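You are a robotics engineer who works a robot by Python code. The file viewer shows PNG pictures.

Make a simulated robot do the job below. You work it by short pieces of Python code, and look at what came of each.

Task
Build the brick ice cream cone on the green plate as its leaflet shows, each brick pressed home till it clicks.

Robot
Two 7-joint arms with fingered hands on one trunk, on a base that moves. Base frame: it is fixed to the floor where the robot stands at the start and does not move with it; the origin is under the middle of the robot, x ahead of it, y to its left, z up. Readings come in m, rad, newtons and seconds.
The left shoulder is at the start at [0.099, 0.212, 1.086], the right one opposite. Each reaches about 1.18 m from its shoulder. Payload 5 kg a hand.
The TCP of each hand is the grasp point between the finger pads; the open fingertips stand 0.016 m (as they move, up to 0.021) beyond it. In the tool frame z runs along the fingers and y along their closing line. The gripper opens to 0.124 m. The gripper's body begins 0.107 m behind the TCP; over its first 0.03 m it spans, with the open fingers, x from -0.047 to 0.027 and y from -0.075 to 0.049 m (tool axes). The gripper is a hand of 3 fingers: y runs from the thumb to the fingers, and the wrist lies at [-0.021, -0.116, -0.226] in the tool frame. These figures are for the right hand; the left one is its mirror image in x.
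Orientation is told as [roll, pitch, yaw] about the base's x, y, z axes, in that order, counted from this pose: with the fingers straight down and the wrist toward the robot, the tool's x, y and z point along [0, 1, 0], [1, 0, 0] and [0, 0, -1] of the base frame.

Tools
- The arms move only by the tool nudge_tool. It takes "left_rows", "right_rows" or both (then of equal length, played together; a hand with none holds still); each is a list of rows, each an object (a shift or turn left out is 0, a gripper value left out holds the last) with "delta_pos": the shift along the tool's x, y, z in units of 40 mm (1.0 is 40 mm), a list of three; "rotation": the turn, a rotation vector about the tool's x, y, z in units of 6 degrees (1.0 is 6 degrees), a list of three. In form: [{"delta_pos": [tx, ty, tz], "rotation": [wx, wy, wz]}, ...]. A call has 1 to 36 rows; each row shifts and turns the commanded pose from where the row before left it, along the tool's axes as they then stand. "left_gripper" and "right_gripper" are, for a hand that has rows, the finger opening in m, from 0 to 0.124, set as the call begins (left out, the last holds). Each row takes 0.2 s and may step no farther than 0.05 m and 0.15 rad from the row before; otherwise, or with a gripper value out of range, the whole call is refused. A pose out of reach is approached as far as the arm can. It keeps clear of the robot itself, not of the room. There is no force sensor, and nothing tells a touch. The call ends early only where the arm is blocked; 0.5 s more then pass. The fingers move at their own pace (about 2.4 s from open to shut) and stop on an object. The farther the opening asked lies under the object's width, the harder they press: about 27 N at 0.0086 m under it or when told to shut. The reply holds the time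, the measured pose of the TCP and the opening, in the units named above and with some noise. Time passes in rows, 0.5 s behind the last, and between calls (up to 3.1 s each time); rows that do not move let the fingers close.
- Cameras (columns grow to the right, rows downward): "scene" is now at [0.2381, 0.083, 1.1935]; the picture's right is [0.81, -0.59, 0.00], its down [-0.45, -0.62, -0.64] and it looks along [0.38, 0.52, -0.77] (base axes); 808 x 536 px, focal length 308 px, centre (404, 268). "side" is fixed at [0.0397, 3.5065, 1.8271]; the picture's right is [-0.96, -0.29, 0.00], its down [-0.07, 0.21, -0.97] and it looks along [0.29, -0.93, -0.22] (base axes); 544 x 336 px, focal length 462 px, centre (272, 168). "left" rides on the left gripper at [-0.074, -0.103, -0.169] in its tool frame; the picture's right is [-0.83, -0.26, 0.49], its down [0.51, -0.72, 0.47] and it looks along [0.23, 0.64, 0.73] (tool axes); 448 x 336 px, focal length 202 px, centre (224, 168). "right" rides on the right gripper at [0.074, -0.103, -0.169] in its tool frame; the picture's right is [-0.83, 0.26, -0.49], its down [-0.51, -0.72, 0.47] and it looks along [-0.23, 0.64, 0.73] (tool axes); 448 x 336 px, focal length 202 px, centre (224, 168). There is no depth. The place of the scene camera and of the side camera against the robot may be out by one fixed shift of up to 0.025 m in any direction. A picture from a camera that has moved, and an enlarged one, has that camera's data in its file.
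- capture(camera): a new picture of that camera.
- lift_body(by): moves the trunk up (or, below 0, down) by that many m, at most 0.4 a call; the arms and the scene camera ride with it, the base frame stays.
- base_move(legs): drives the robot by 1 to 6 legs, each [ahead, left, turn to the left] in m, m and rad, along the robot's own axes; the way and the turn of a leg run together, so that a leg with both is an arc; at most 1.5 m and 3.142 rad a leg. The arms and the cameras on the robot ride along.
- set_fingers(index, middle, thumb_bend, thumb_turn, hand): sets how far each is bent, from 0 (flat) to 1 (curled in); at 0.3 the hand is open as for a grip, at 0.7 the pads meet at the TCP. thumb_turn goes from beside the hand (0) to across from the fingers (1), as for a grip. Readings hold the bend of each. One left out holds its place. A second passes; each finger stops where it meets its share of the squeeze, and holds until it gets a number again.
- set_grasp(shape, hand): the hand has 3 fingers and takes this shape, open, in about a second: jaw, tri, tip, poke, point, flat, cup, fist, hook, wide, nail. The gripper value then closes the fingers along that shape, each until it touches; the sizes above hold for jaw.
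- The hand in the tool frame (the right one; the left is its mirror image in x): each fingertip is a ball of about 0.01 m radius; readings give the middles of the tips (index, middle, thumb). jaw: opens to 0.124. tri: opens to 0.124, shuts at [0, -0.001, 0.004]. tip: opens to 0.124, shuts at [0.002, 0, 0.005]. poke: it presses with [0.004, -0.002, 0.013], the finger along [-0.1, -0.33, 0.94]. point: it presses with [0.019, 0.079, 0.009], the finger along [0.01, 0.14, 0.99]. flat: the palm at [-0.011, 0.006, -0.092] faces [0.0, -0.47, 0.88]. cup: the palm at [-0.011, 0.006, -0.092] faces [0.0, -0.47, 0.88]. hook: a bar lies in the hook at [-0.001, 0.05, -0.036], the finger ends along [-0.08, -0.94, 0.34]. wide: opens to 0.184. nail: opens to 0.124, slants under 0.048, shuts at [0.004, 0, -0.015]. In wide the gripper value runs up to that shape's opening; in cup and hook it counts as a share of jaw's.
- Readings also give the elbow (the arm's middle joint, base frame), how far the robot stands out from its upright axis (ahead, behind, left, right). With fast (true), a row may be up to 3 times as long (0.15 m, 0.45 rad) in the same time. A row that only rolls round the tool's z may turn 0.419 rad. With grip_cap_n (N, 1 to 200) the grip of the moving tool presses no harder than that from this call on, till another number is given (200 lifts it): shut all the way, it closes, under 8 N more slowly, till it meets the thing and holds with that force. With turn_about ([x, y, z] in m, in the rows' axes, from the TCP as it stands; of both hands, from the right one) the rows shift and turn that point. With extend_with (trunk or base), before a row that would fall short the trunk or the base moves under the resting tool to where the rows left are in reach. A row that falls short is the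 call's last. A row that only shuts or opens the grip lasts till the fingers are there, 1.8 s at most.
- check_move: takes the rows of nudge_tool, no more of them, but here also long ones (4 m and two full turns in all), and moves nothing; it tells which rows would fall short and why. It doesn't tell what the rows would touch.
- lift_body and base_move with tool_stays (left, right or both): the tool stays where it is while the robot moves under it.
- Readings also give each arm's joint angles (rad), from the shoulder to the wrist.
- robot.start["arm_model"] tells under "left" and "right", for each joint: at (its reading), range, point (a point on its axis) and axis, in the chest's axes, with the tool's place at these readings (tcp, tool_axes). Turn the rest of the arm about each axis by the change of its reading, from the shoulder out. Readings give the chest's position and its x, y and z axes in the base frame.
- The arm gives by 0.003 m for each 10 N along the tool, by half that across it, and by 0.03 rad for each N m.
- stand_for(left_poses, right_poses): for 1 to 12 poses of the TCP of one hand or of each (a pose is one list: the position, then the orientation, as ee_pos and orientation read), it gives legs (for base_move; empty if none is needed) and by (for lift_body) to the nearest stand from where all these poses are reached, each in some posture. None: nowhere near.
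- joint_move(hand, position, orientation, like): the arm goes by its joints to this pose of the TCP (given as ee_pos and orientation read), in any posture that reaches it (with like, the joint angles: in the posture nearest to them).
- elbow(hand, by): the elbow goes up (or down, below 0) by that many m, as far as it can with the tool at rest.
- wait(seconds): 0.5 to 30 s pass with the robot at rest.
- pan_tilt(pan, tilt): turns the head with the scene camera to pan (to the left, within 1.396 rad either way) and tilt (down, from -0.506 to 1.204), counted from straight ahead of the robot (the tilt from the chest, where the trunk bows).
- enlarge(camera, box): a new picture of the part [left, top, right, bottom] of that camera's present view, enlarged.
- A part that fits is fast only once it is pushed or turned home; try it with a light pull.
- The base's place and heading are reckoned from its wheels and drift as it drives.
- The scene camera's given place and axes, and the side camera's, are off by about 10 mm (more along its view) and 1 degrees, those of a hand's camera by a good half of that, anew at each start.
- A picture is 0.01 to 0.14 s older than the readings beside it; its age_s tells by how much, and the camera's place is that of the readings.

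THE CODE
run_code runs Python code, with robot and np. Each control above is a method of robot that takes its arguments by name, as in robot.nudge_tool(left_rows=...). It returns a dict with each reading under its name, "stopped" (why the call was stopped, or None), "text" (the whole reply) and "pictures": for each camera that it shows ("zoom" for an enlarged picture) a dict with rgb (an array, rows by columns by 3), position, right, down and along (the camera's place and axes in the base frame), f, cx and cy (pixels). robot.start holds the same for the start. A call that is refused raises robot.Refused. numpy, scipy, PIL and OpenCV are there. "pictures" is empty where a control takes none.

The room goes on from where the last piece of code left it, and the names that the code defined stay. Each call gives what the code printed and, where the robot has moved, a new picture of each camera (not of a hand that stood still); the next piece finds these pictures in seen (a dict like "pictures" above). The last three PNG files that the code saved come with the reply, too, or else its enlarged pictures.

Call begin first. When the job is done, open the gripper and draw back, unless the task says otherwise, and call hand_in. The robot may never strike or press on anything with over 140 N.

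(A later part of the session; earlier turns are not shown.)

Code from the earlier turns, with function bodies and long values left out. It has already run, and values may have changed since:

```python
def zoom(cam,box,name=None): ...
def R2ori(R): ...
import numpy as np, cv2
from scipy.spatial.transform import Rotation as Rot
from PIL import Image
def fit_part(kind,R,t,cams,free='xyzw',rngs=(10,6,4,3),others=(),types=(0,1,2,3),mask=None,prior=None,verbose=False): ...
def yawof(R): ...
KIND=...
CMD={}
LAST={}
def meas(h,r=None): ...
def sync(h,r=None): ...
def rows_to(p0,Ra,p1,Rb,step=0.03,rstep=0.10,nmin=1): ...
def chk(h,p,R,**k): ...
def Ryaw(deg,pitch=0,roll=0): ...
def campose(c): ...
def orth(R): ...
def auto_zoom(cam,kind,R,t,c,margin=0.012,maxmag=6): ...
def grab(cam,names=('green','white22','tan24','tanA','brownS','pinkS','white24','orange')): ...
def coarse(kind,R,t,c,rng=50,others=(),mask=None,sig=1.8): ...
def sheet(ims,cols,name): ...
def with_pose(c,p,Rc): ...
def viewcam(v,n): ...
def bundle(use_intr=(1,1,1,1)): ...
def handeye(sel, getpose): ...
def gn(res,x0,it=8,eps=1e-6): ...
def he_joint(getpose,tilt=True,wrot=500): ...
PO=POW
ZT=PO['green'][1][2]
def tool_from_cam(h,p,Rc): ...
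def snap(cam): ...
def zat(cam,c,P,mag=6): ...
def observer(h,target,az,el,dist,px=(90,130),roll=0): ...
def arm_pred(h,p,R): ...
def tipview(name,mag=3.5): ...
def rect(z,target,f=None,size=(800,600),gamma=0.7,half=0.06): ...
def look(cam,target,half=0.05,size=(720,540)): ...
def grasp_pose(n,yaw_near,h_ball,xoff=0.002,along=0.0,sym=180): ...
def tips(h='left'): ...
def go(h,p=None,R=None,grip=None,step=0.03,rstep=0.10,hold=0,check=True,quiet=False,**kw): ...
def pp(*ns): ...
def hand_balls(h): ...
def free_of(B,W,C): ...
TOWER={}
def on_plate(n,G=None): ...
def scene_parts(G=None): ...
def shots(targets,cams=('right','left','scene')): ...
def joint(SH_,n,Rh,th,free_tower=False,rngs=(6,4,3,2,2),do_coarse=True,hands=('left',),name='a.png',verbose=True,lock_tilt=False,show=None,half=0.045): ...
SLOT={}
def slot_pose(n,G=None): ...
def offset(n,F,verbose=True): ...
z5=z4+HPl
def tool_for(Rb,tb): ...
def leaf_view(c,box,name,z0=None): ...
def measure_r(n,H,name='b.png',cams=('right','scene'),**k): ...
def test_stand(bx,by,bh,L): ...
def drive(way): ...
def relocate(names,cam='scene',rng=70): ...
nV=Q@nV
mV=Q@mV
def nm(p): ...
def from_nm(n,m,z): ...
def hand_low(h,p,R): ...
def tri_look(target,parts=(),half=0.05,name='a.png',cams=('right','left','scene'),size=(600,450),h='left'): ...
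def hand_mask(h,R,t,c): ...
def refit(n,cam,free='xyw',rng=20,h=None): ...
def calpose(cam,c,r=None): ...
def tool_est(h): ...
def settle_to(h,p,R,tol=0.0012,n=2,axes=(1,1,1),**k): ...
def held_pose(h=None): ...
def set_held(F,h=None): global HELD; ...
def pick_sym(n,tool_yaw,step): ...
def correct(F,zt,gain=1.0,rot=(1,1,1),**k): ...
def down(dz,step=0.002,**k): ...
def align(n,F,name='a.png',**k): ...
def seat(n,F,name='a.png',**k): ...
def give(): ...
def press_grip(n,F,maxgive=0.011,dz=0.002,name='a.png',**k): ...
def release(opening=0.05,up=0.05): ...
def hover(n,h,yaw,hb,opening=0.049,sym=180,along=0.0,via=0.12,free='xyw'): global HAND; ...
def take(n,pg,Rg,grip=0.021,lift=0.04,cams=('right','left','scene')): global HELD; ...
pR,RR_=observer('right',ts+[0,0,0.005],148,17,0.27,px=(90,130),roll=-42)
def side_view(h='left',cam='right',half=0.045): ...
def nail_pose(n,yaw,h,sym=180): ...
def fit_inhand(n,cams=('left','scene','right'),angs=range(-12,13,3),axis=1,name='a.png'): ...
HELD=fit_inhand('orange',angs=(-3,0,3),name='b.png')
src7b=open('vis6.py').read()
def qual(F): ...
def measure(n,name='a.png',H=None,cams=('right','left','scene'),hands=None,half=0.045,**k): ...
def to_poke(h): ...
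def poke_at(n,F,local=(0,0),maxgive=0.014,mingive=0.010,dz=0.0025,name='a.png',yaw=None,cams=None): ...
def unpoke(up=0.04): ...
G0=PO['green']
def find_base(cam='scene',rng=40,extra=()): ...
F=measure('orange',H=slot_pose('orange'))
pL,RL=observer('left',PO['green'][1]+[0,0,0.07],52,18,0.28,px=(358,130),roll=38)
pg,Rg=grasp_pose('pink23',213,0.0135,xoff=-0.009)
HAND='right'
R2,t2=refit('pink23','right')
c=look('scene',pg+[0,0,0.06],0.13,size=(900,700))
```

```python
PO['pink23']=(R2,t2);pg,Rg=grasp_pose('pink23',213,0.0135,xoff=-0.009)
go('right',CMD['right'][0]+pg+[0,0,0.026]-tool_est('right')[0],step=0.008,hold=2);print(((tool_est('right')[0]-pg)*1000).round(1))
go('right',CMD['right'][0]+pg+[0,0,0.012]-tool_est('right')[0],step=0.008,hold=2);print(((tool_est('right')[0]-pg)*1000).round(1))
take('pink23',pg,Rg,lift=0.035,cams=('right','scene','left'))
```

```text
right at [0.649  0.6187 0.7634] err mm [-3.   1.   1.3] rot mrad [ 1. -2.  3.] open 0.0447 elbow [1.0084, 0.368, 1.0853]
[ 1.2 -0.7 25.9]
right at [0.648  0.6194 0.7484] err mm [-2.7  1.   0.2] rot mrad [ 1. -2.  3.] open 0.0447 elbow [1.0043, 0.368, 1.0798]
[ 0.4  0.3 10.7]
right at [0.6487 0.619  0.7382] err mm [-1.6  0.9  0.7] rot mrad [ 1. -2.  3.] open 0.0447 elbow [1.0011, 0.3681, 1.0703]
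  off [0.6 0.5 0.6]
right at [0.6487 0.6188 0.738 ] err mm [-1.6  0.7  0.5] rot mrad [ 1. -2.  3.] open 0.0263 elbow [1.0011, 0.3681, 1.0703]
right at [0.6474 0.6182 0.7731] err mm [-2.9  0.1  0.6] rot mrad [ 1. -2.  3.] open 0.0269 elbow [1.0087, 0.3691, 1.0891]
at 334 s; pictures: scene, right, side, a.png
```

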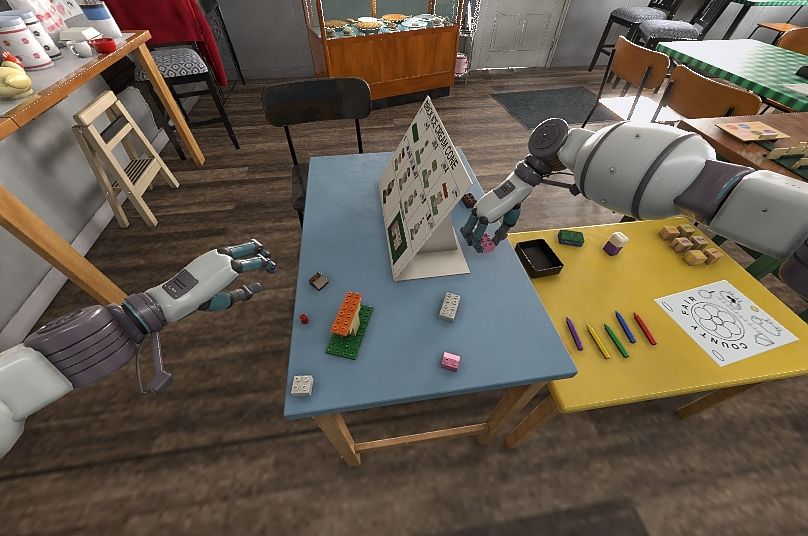

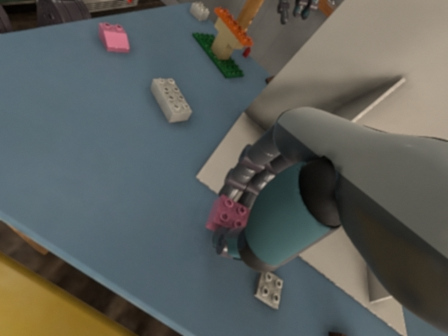

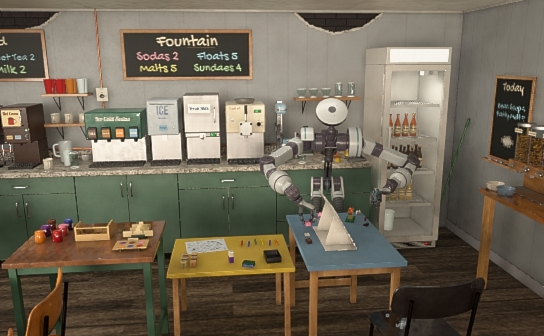

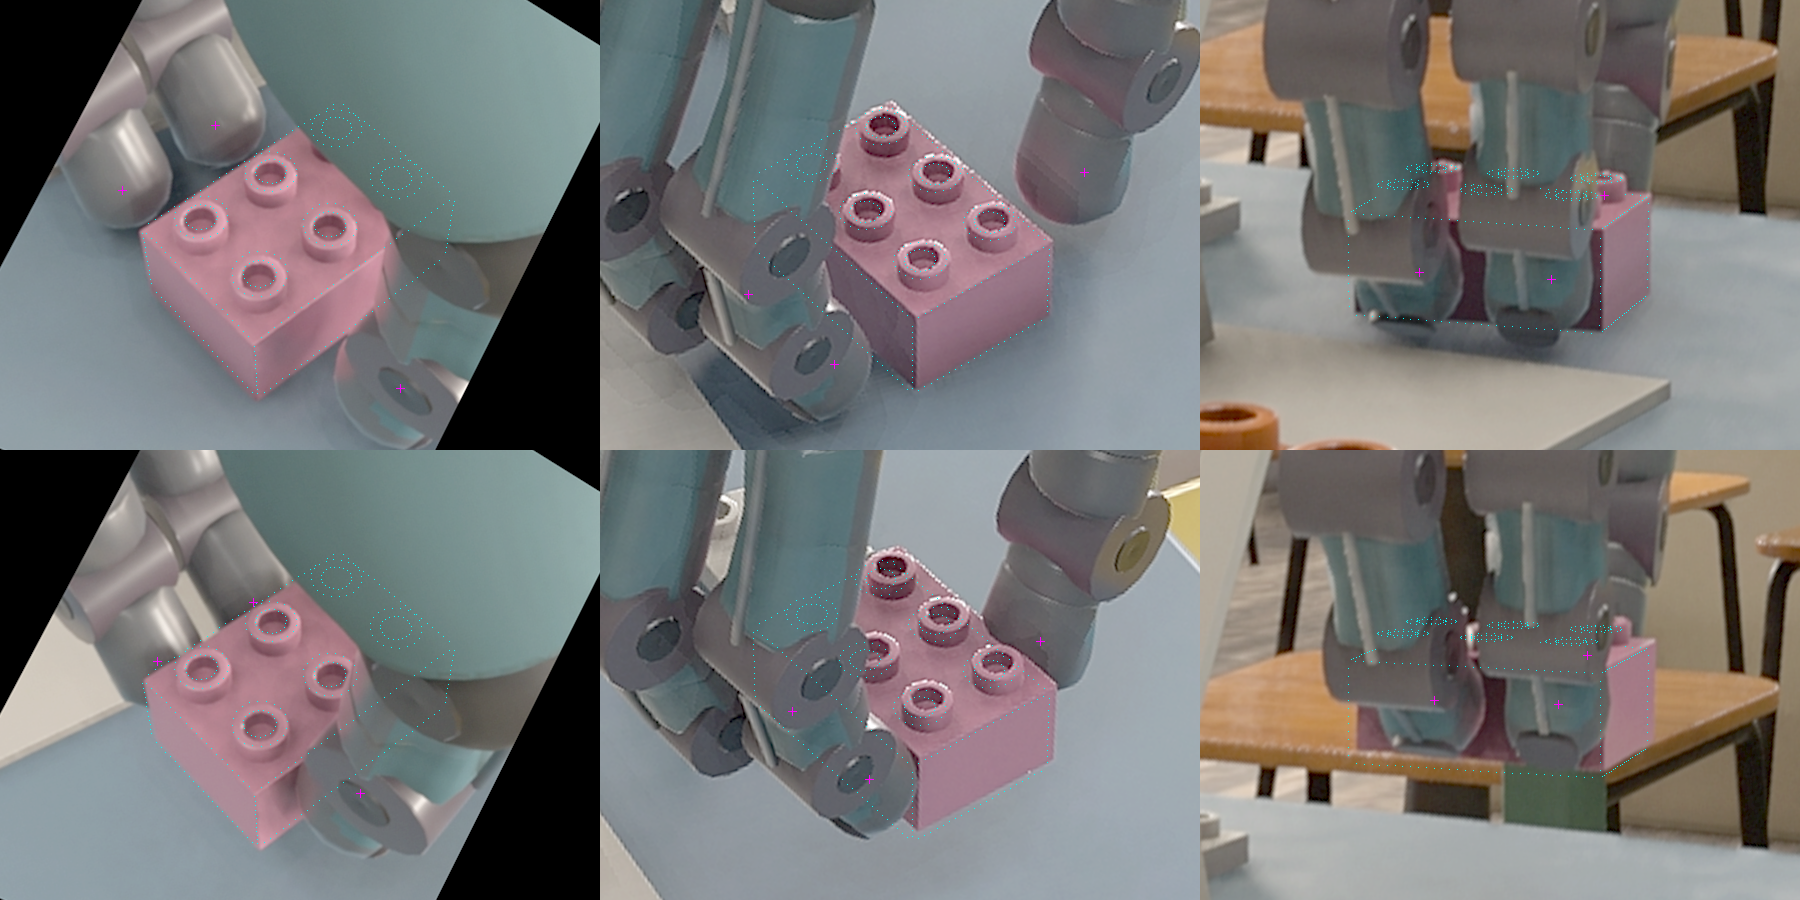

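```python
def carry_right(n,sym,yaw=183):
    print('  yaw off',pick_sym(n,yaw,sym))
    Rs,ts=slot_pose(n);pt_,Rt_=tool_for(Rs,ts+[0,0,0.010])
    zc=pt_[2]+0.03
    go('right',from_nm(0.86,0.09,zc),Rt_,step=0.025)
    go('right',pt_+[0,0,0.03],Rt_,step=0.025);go('right',pt_,Rt_,step=0.012,hold=2)
go('right',from_nm(0.885,0.25,0.80),step=0.02)
carry_right('pink23',180)
F=measure('pink23');set_held(F)
F=align('pink23',F);F=seat('pink23',F)
```

```text
right at [0.6918 0.5886 0.8004] err mm [-3.6 -0.1  0.4] rot mrad [ 3. -1.  3.] open 0.0266 elbow [1.0675, 0.346, 1.105]
  yaw off 0.26233931202568783
right at [0.7338 0.4319 0.85  ] err mm [-4.6 -0.7  1.4] rot mrad [-2. -1.  5.] open 0.0266 elbow [1.219, 0.2308, 1.1531]
right at [0.3944 0.3354 0.8496] err mm [-4.7 -3.6  1. ] rot mrad [ 2. -4.  3.] open 0.0266 elbow [0.9483, 0.3932, 1.1101]
right at [0.3968 0.3381 0.8199] err mm [-2.3 -0.9  1.3] rot mrad [ 3. -2.  8.] open 0.0266 elbow [0.9486, 0.3866, 1.0956]
  fit {'rS': '1434/1793', 'rH': '404/436', 'lS': '1946/2298', 'lH': '391/548', 'sS': '2858/3041', 'sH': '636/656'} plate moved mm [0.04 0.43] deg 0.03
  pink23 offset mm (x,y,z) [-2.   -0.46 11.77] turn deg [ 1.13 -0.28 -0.25]
  fit {'rS': '1475/1809', 'rH': '419/448', 'lS': '1879/2224', 'lH': '390/562', 'sS': '2821/2990', 'sH': '662/676'} plate moved mm [-0.23  0.3 ] deg -0.04
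  pink23 offset mm (x,y,z) [0.67 0.44 7.44] turn deg [ 0.02  0.01 -0.26]
  fit {'rS': '1455/1776', 'rH': '424/460', 'lS': '1805/2049', 'lH': '386/520', 'sS': '2814/2981', 'sH': '680/704'} plate moved mm [-0.13  0.2 ] deg -0.02
  pink23 offset mm (x,y,z) [-0.05 -0.81  5.45] turn deg [-0.26 -0.12  0.24]
  fit {'rS': '1466/1799', 'rH': '439/472', 'lS': '1810/2092', 'lH': '370/536', 'sS': '2811/2981', 'sH': '673/690'} plate moved mm [-0.26  0.5 ] deg -0.04
  pink23 offset mm (x,y,z) [0.71 0.49 5.61] turn deg [-0.23 -0.14  0.29]
  fit {'rS': '1443/1806', 'rH': '436/472', 'lS': '1845/2088', 'lH': '377/538', 'sS': '2796/2979', 'sH': '668/690'} plate moved mm [-0.21  0.54] deg -0.03
  pink23 offset mm (x,y,z) [0.68 0.44 5.56] turn deg [-0.22 -0.16  0.26]
  fit {'rS': '1429/1798', 'rH': '416/458', 'lS': '1785/2022', 'lH': '373/528', 'sS': '2827/2994', 'sH': '671/680'} plate moved mm [-0.39  0.45] deg -0.03
  pink23 offset mm (x,y,z) [-0.34  0.07  4.39] turn deg [-0.25 -0.13  0.27]
right at [0.3975 0.3411 0.8112] err mm [-2.3  1.8  2.1] rot mrad [ 4. -1.  0.] open 0.0267 elbow [0.9514, 0.3893, 1.0897]
  fit {'rS': '1428/1779', 'rH': '410/444', 'lS': '1760/2031', 'lH': '385/536', 'sS': '2786/2962', 'sH': '662/672'} plate moved mm [-0.33  0.32] deg 0.09
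  pink23 offset mm (x,y,z) [-0.11  0.06  3.5 ] turn deg [ 0.01 -0.13  0.15]
right at [0.3975 0.341  0.8109] err mm [-2.4  1.8  2.8] rot mrad [ 4. -1.  0.] open 0.0267 elbow [0.9514, 0.3893, 1.0897]
  fit {'rS': '1434/1769', 'rH': '422/444', 'lS': '1778/2030', 'lH': '381/536', 'sS': '2788/2954', 'sH': '660/672'} plate moved mm [-0.35  0.32] deg 0.09
  pink23 offset mm (x,y,z) [-0.12  0.08  3.36] turn deg [ 0.22 -0.11  0.12]
  seated
at 347 s; pictures: scene, right, side, a.png
```

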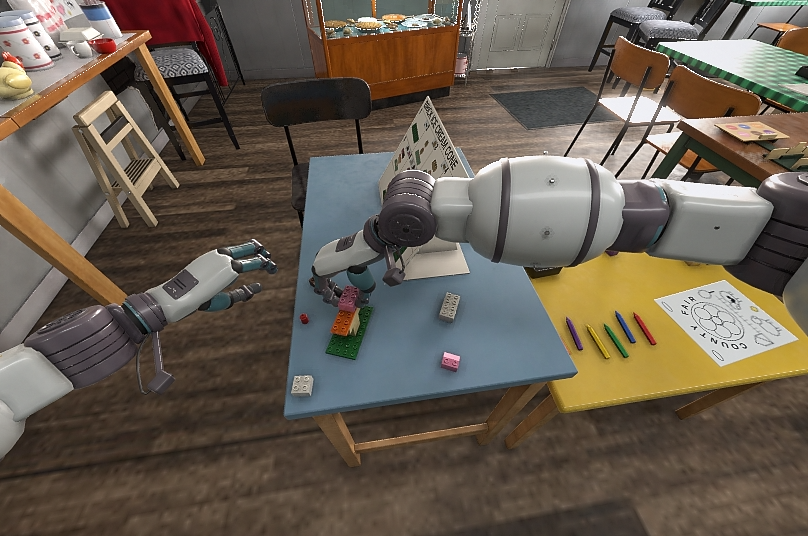

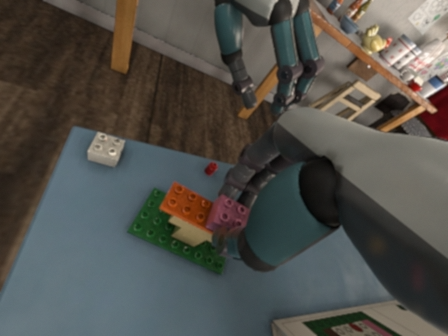

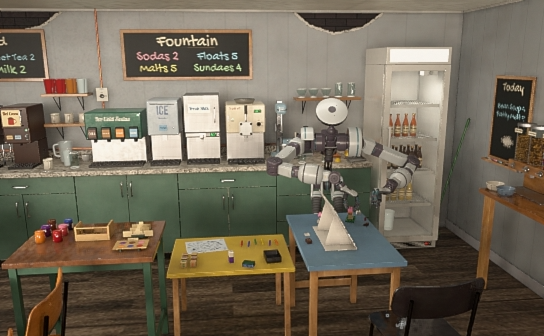

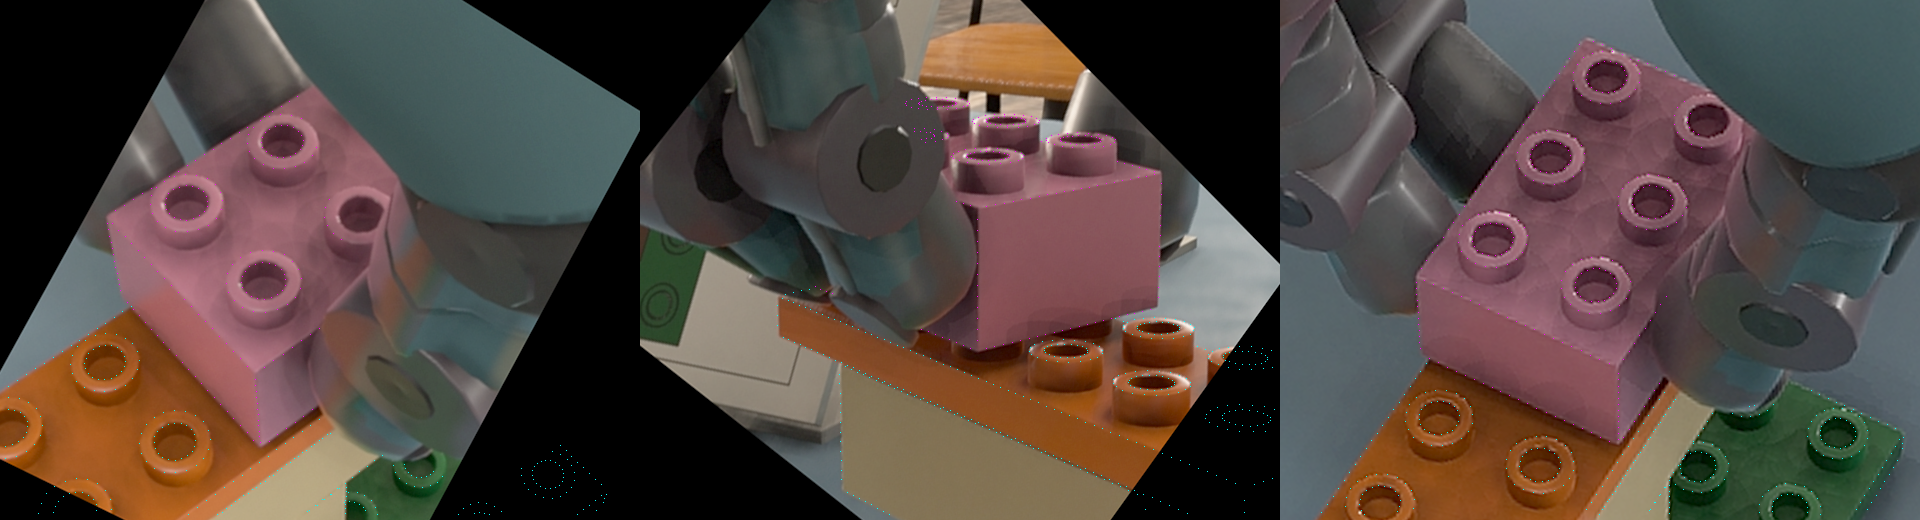

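```python
def press_grip(n,F,maxgive=0.011,mingive=0.007,dz=0.002,name='a.png',lean=0.0007,**k):
    z0=HELD[1][2]
    for i in range(12):
        down(dz,quiet=True);F=measure(n,name=name,verbose=False,**k);set_held(F);e=tool_est(HAND)[0]-CMD[HAND][0];gv=e[2]
        print('   hand-cmd',(e*1000).round(1),'slip %.1f mm, plate'%((z0-HELD[1][2])*1000),((F['G'][1]-PO['green'][1])[:2]*1000).round(1),{c:'%.2f'%(a/b) for (c,kk),(a,b) in F['q'].items() if kk=='S'})
        if gv>maxgive or z0-HELD[1][2]>0.004 or np.abs(F['rv'][:2]).max()>0.07 or np.linalg.norm(F['d'][:2])>lean: break
        if F['d'][2]<0.00015 and gv>mingive: break
    return F
F=press_grip('pink23',F,dz=0.0015,maxgive=0.012,mingive=0.009)
```

```text
pink23 offset mm (x,y,z) [-0.12  0.07  3.15] turn deg [ 0.55 -0.03  0.1 ]
   hand-cmd [-3.2  0.5  3.5] slip 0.3 mm, plate [-0.6  0. ] {'r': '0.81', 'l': '0.87', 's': '0.94'}
  pink23 offset mm (x,y,z) [-0.13  0.07  2.99] turn deg [ 0.84 -0.03  0.08]
   hand-cmd [-3.1  0.4  4.6] slip 0.6 mm, plate [-0.6  0. ] {'r': '0.81', 'l': '0.86', 's': '0.94'}
  pink23 offset mm (x,y,z) [-0.1   0.08  2.71] turn deg [1.44 0.01 0.06]
   hand-cmd [-3.1  0.   5.1] slip 0.8 mm, plate [-0.6  0.1] {'r': '0.80', 'l': '0.87', 's': '0.94'}
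  pink23 offset mm (x,y,z) [-0.1   0.1   2.54] turn deg [ 1.67 -0.15  0.01]
   hand-cmd [-3.  -0.   6.4] slip 1.0 mm, plate [-0.6  0.1] {'r': '0.80', 'l': '0.86', 's': '0.94'}
  pink23 offset mm (x,y,z) [-0.1   0.18  1.45] turn deg [ 3.85  0.25 -0.04]
   hand-cmd [-1.7  0.   6.7] slip 1.6 mm, plate [-0.2  0.2] {'r': '0.80', 'l': '0.83', 's': '0.93'}
  pink23 offset mm (x,y,z) [-0.09  0.23  1.3 ] turn deg [ 3.7   0.44 -0.07]
   hand-cmd [-1.8  0.1  7.9] slip 1.8 mm, plate [-0.4  0.3] {'r': '0.75', 'l': '0.80', 's': '0.92'}
  pink23 offset mm (x,y,z) [-0.13  0.26  1.25] turn deg [ 3.74  0.39 -0.15]
   hand-cmd [-2.3  0.1  9.1] slip 2.2 mm, plate [-1.  -0.6] {'r': '0.75', 'l': '0.31', 's': '0.92'}
  pink23 offset mm (x,y,z) [-0.15  0.23  1.14] turn deg [ 3.45  0.41 -0.05]
   hand-cmd [-3.4  0.4 11.1] slip 2.2 mm, plate [-1.   0.5] {'r': '0.74', 'l': '0.79', 's': '0.92'}
  pink23 offset mm (x,y,z) [-0.15  0.25  1.21] turn deg [ 3.44  0.59 -0.05]
   hand-cmd [-3.4  0.1 12.1] slip 2.6 mm, plate [-1.5 -0.7] {'r': '0.76', 'l': '0.30', 's': '0.92'}
at 352 s; pictures: scene, right, side, a.png
```

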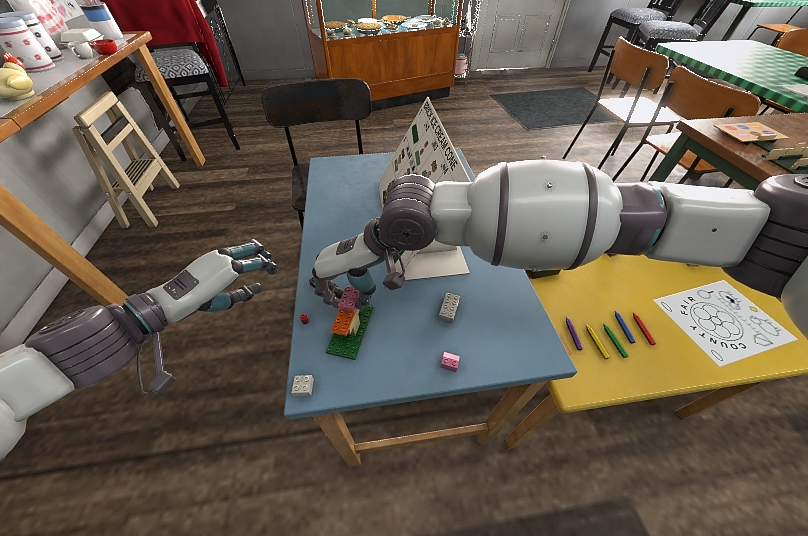

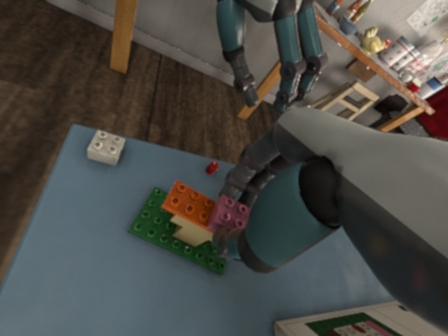

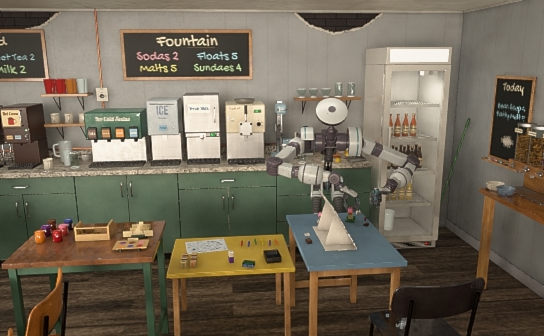

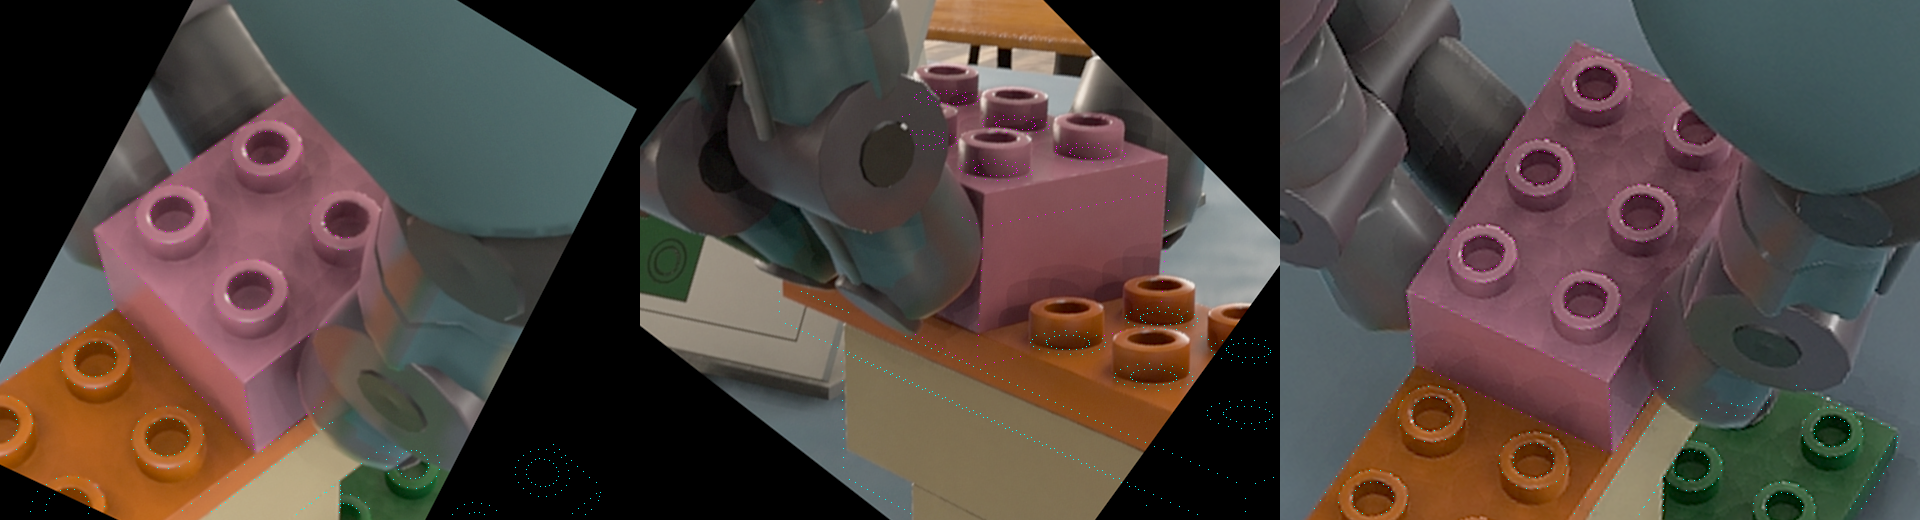

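```python
src7c=src7b[src7b.index('def joint('):src7b.index('SLOT={}')].replace("return dict(G=G,","return dict(q=q,G=G,").replace("c,rng=9,","c,rng=(8 if s['cam']=='scene' else 5),")
exec(src7c)
def qual(F):
    v=[a/b for (c,k),(a,b) in F['q'].items() if k=='H' and b>60];w=[a/b for (c,k),(a,b) in F['q'].items() if k=='S' and b>200]
    return min(float(np.mean(v)) if v else 0,min(w)+0.15)
def roll_about(P,axis,deg,dz=0.0):
    pm,Rm=tool_est(HAND);p,R=CMD[HAND];Q=Rot.from_rotvec(np.array(axis)*np.radians(deg)).as_matrix()
    return go(HAND,p+(Q@(pm-P)+P-pm)-[0,0,dz],Q@R,step=0.002,rstep=0.01,hold=1,quiet=True)
G=PO['green'];edge=G[1]+[0,0,z5];ax=G[0][:,1]
for i in range(4):
    roll_about(edge,ax,-1.0);F=measure('pink23',verbose=False,H=F['H']);set_held(F);e=tool_est(HAND)[0]-CMD[HAND][0]
    print('   hand-cmd',(e*1000).round(1),'in hand',HELD[1],{c:'%.2f'%(a/b) for (c,kk),(a,b) in F['q'].items() if kk=='S'})
    if F['d'][2]<0.00015 or np.linalg.norm(F['d'][:2])>0.0007: break
```

```text
pink23 offset mm (x,y,z) [-0.13  0.2   0.72] turn deg [2.43 0.42 0.05]
   hand-cmd [-3.3  0.7 10.4] in hand [-0.0097 -0.0012  0.0139] {'r': '0.71', 'l': '0.80', 's': '0.93'}
  pink23 offset mm (x,y,z) [-0.11  0.13  0.03] turn deg [0.7  0.28 0.  ]
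   hand-cmd [-3.   0.4 10.8] in hand [-0.0096 -0.0012  0.0139] {'r': '0.76', 'l': '0.80', 's': '0.92'}
at 353 s; pictures: scene, side, a.png
```

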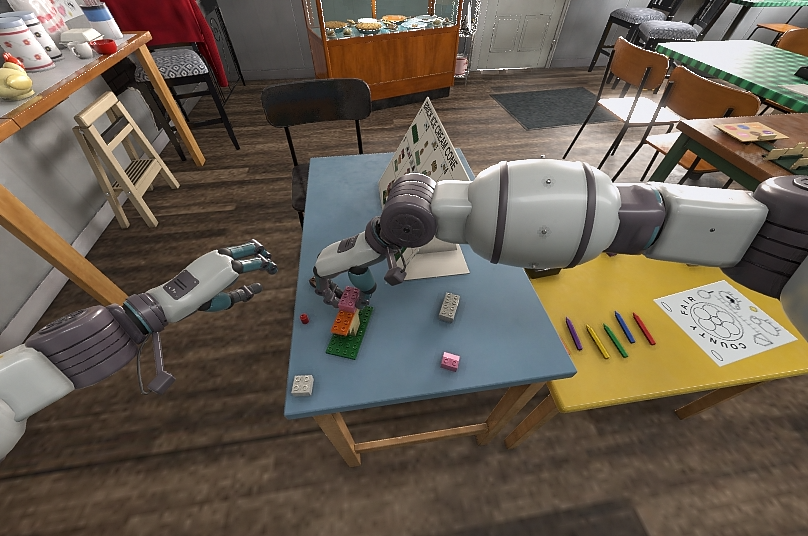

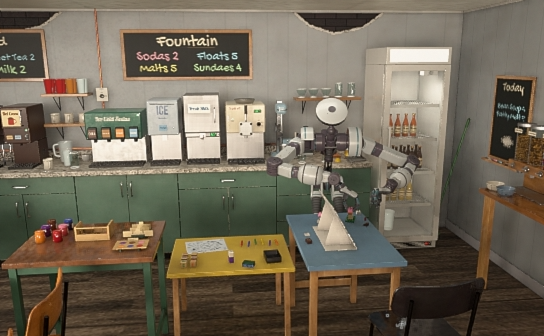

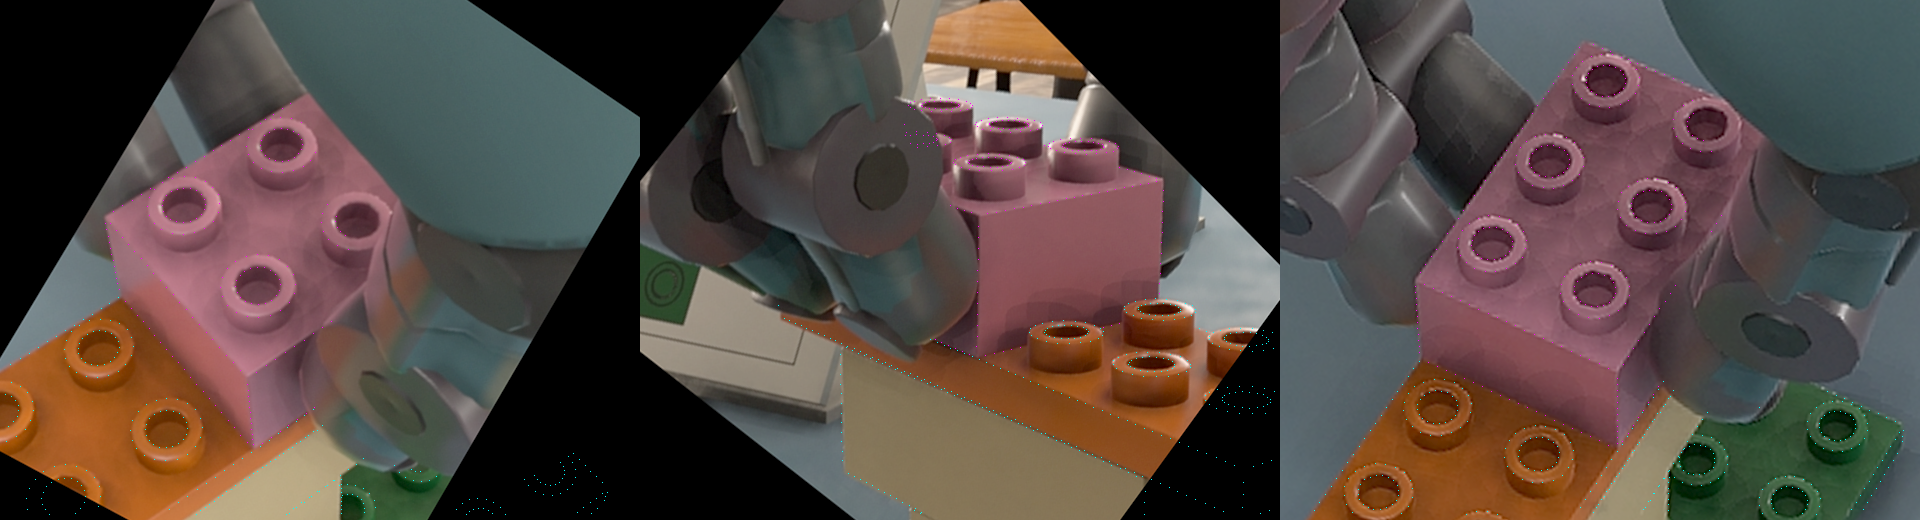

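```python
roll_about(edge,ax,-0.9);F=measure('pink23',verbose=False,H=F['H'],name=None);set_held(F)
def ease_off(G=None):
    """takes the load off along the way the hand is strained"""
    pm,Rm=tool_est(HAND);p,R=CMD[HAND];p=p.copy();p[2]=pm[2]-0.0008
    go(HAND,p,step=0.003,hold=2,quiet=True)
release()
F=measure('pink23',H=F['H']);PO['green']=F['G']
```

```text
pink23 offset mm (x,y,z) [-0.13  0.17 -0.04] turn deg [0.53 0.22 0.06]
right at [0.398  0.3402 0.8563] err mm [-1.8  0.2  2.2] rot mrad [4. 2. 8.] open 0.0504 elbow [0.9513, 0.3906, 1.1107]
  fit {'rS': '1553/1926', 'rH': '581/624', 'lS': '1658/2030', 'lH': '611/756', 'sS': '2973/3189', 'sH': '768/802'} plate moved mm [ 0.06 -0.52] deg 0.25
  pink23 offset mm (x,y,z) [-0.09  0.19 -0.21] turn deg [0.07 0.12 0.05]
at 359 s; pictures: scene, right, side, a.png
```

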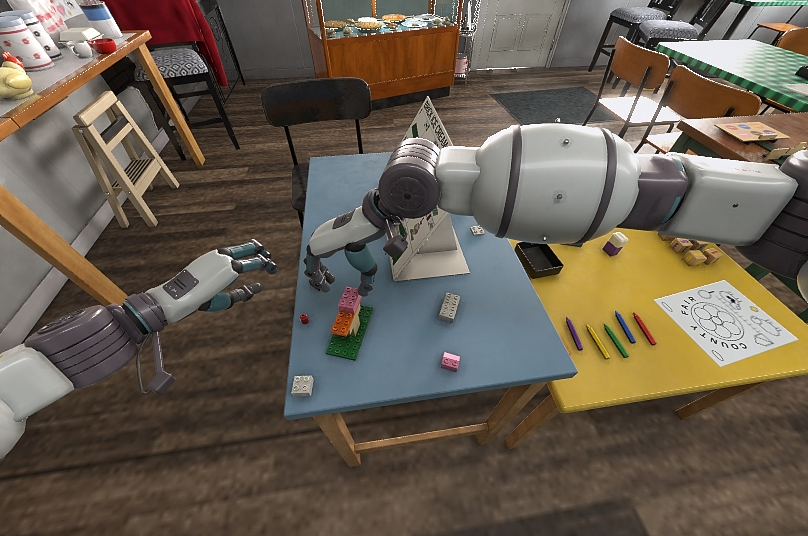

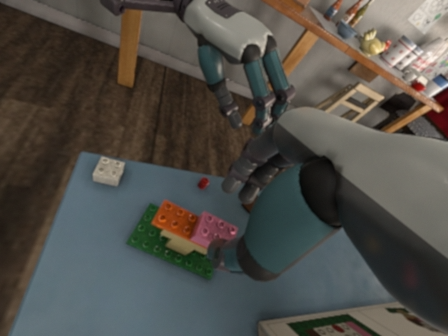

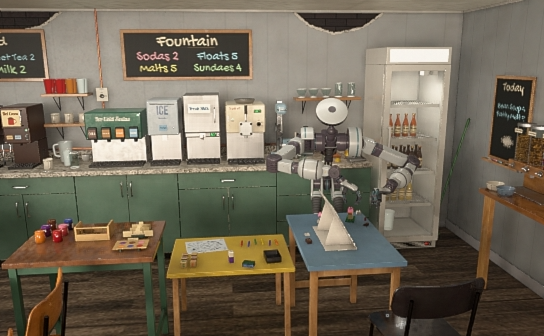

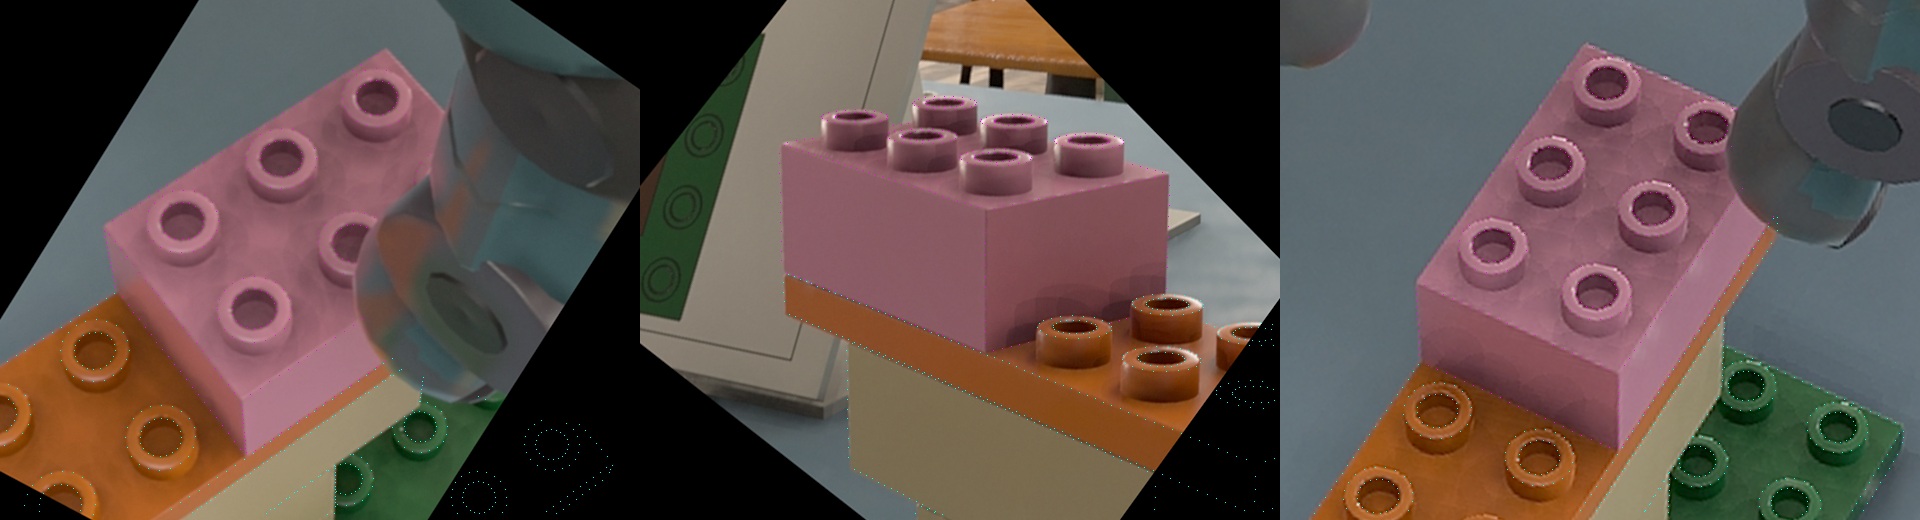

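```python
TOWER['pink23']=SLOT['pink23']
go('right',CMD['right'][0]+[0.01,-0.03,0.03]);go('right',from_nm(0.88,0.08,0.88),Ryaw(170))
R2,t2=refit('brown23','scene',h='right');PO['brown23']=(R2,t2)
R2,t2=refit('whiteP','scene',h='right');PO['whiteP']=(R2,t2)
def end_grasp(n,yaw,hb,xoff=-0.002):
    R,t=PO[n];y=np.degrees(yawof(R));y=y+180*np.round((yaw-y)/180);Rt=Ryaw(y)
    return t+[0,0,hb+0.004]-Rt[:,0]*xoff,Rt
pg,Rg=end_grasp('brown23',120,0.0135);print(nm(pg),np.degrees(R2ori(Rg)),[nm(x).tolist() for x in hand_low('right',pg,Rg)])
go('right',from_nm(0.94,0.22,0.80),Rg,grip=0.066)
r=go('right',pg+nV*0.045+[0,0,0.04],Rg,step=0.02,hold=1);print('elbow',nm(np.array(r['right_elbow'])))
R2,t2=refit('brown23','right')
c=look('scene',pg+[0.05,-0.1,0.15],0.22,size=(900,700));Image.fromarray(c['rgb']).save('a.png')
zoom('side',[285,170,375,250],'b.png');
```

```text
right at [0.4077 0.3096 0.8844] err mm [-2.1 -0.4  0.3] rot mrad [6. 2. 8.] open 0.0504 elbow [0.9649, 0.3894, 1.1263]
right at [0.7582 0.4329 0.8816] err mm [-2.6  1.2  1.6] rot mrad [ 3. -5.  3.] open 0.0504 elbow [1.2456, 0.1937, 1.1668]
  refit brown23 scene [-0.5  0.5  0. ] 0.87 [(350, 414, 0.31)]
  refit whiteP scene [-0.3  0.1  0. ] 0.37 [(264, 285, 0.18)]
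[0.879 0.528 0.738] [  0.       0.     121.9671] [[0.883, 0.498, 0.733], [0.885, 0.478, 0.768], [0.887, 0.469, 0.818], [0.816, 0.419, 0.906], [0.915, 0.415, 0.964], [0.866, 0.556, 0.733], [0.89, 0.559, 0.733]]
right at [0.7558 0.5843 0.8027] err mm [-2.1  0.3  2.7] rot mrad [3. 3. 0.] open 0.064 elbow [1.1925, 0.2555, 1.1302]
right at [0.6127 0.8591 0.7772] err mm [-4.   1.2 -0.5] rot mrad [3. 3. 0.] open 0.064 elbow [0.9029, 0.3936, 1.0879]
elbow [ 0.994 -0.013  1.088]
  refit brown23 right [ 1.5 -0.5  0. ] -0.06 [(327, 432, 0.38)]
at 369 s; pictures: scene, right, side, a.png, b.png
```

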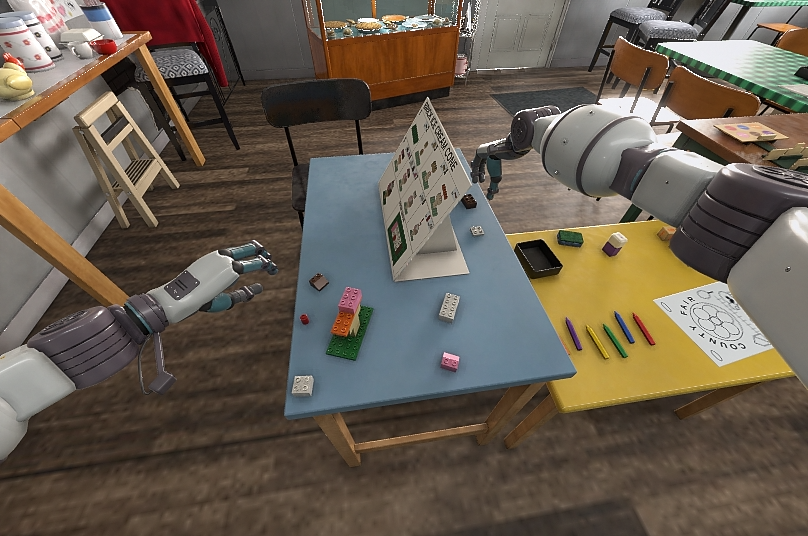

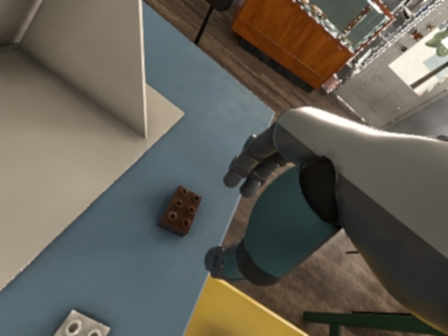

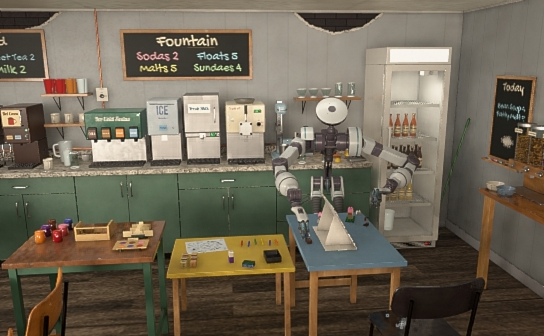

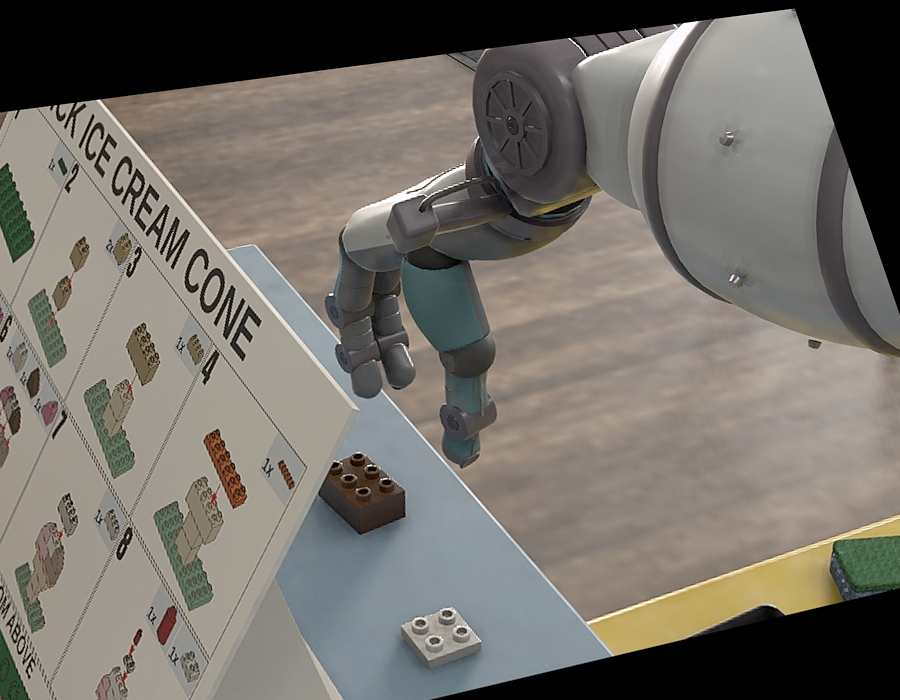

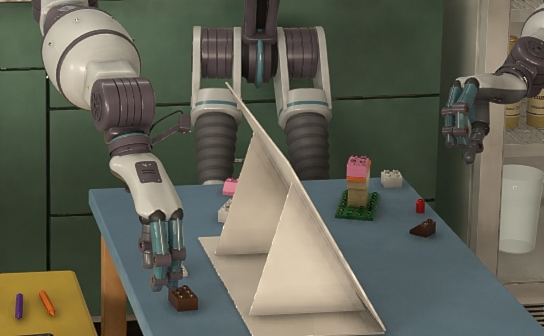

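```python
PO['brown23']=(R2,t2);pg,Rg=end_grasp('brown23',120,0.0135);HAND='right'
go('right',CMD['right'][0]+pg+[0,0,0.028]-tool_est('right')[0],Rg,step=0.01,hold=2);print(((tool_est('right')[0]-pg)*1000).round(1))
PO['brown23']=refit('brown23','right');pg,Rg=end_grasp('brown23',120,0.0135)
go('right',CMD['right'][0]+pg+[0,0,0.012]-tool_est('right')[0],Rg,step=0.008,hold=2);print(((tool_est('right')[0]-pg)*1000).round(1))
take('brown23',pg,Rg,grip=0.037,lift=0.02,cams=('right','scene'))
go('right',CMD['right'][0]+nV*0.035+[0,0,0.015],step=0.012)
go('right',from_nm(0.905,0.20,0.78),step=0.02)
```

```text
right at [0.5796 0.8372 0.7689] err mm [-1.5 -0.3  2.7] rot mrad [4. 1. 1.] open 0.064 elbow [0.9034, 0.3922, 1.0878]
[ 1.7 -0.9 30.2]
  refit brown23 right [-0.3  0.5  0. ] 0.12 [(347, 418, 0.35)]
right at [0.5769 0.8394 0.751 ] err mm [-2.2  0.5  3. ] rot mrad [ 3.  3. -1.] open 0.064 elbow [0.8961, 0.3899, 1.0741]
[ 0.2 -0.4 13.1]
right at [0.5763 0.8402 0.7368] err mm [-2.6  0.9  1.9] rot mrad [ 3.  3. -1.] open 0.064 elbow [0.8865, 0.3916, 1.0676]
  off [-0.7  1.  -1.3]
right at [0.5764 0.8403 0.7368] err mm [-2.5  1.   1.9] rot mrad [ 3.  3. -1.] open 0.0419 elbow [0.8865, 0.3916, 1.0676]
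right at [0.5748 0.8387 0.7581] err mm [-4.1 -0.6  3.2] rot mrad [ 4.  1. -1.] open 0.0419 elbow [0.8957, 0.3944, 1.0825]
right at [0.6068 0.853  0.7726] err mm [-4.  -0.7  2.7] rot mrad [ 3.  3. -1.] open 0.0419 elbow [0.9079, 0.3921, 1.0869]
right at [0.7317 0.5522 0.7817] err mm [-2.5  0.8  1.7] rot mrad [ 7.  1. -1.] open 0.0419 elbow [1.1886, 0.2656, 1.1214]
at 380 s; pictures: scene, right, side, a.png
```

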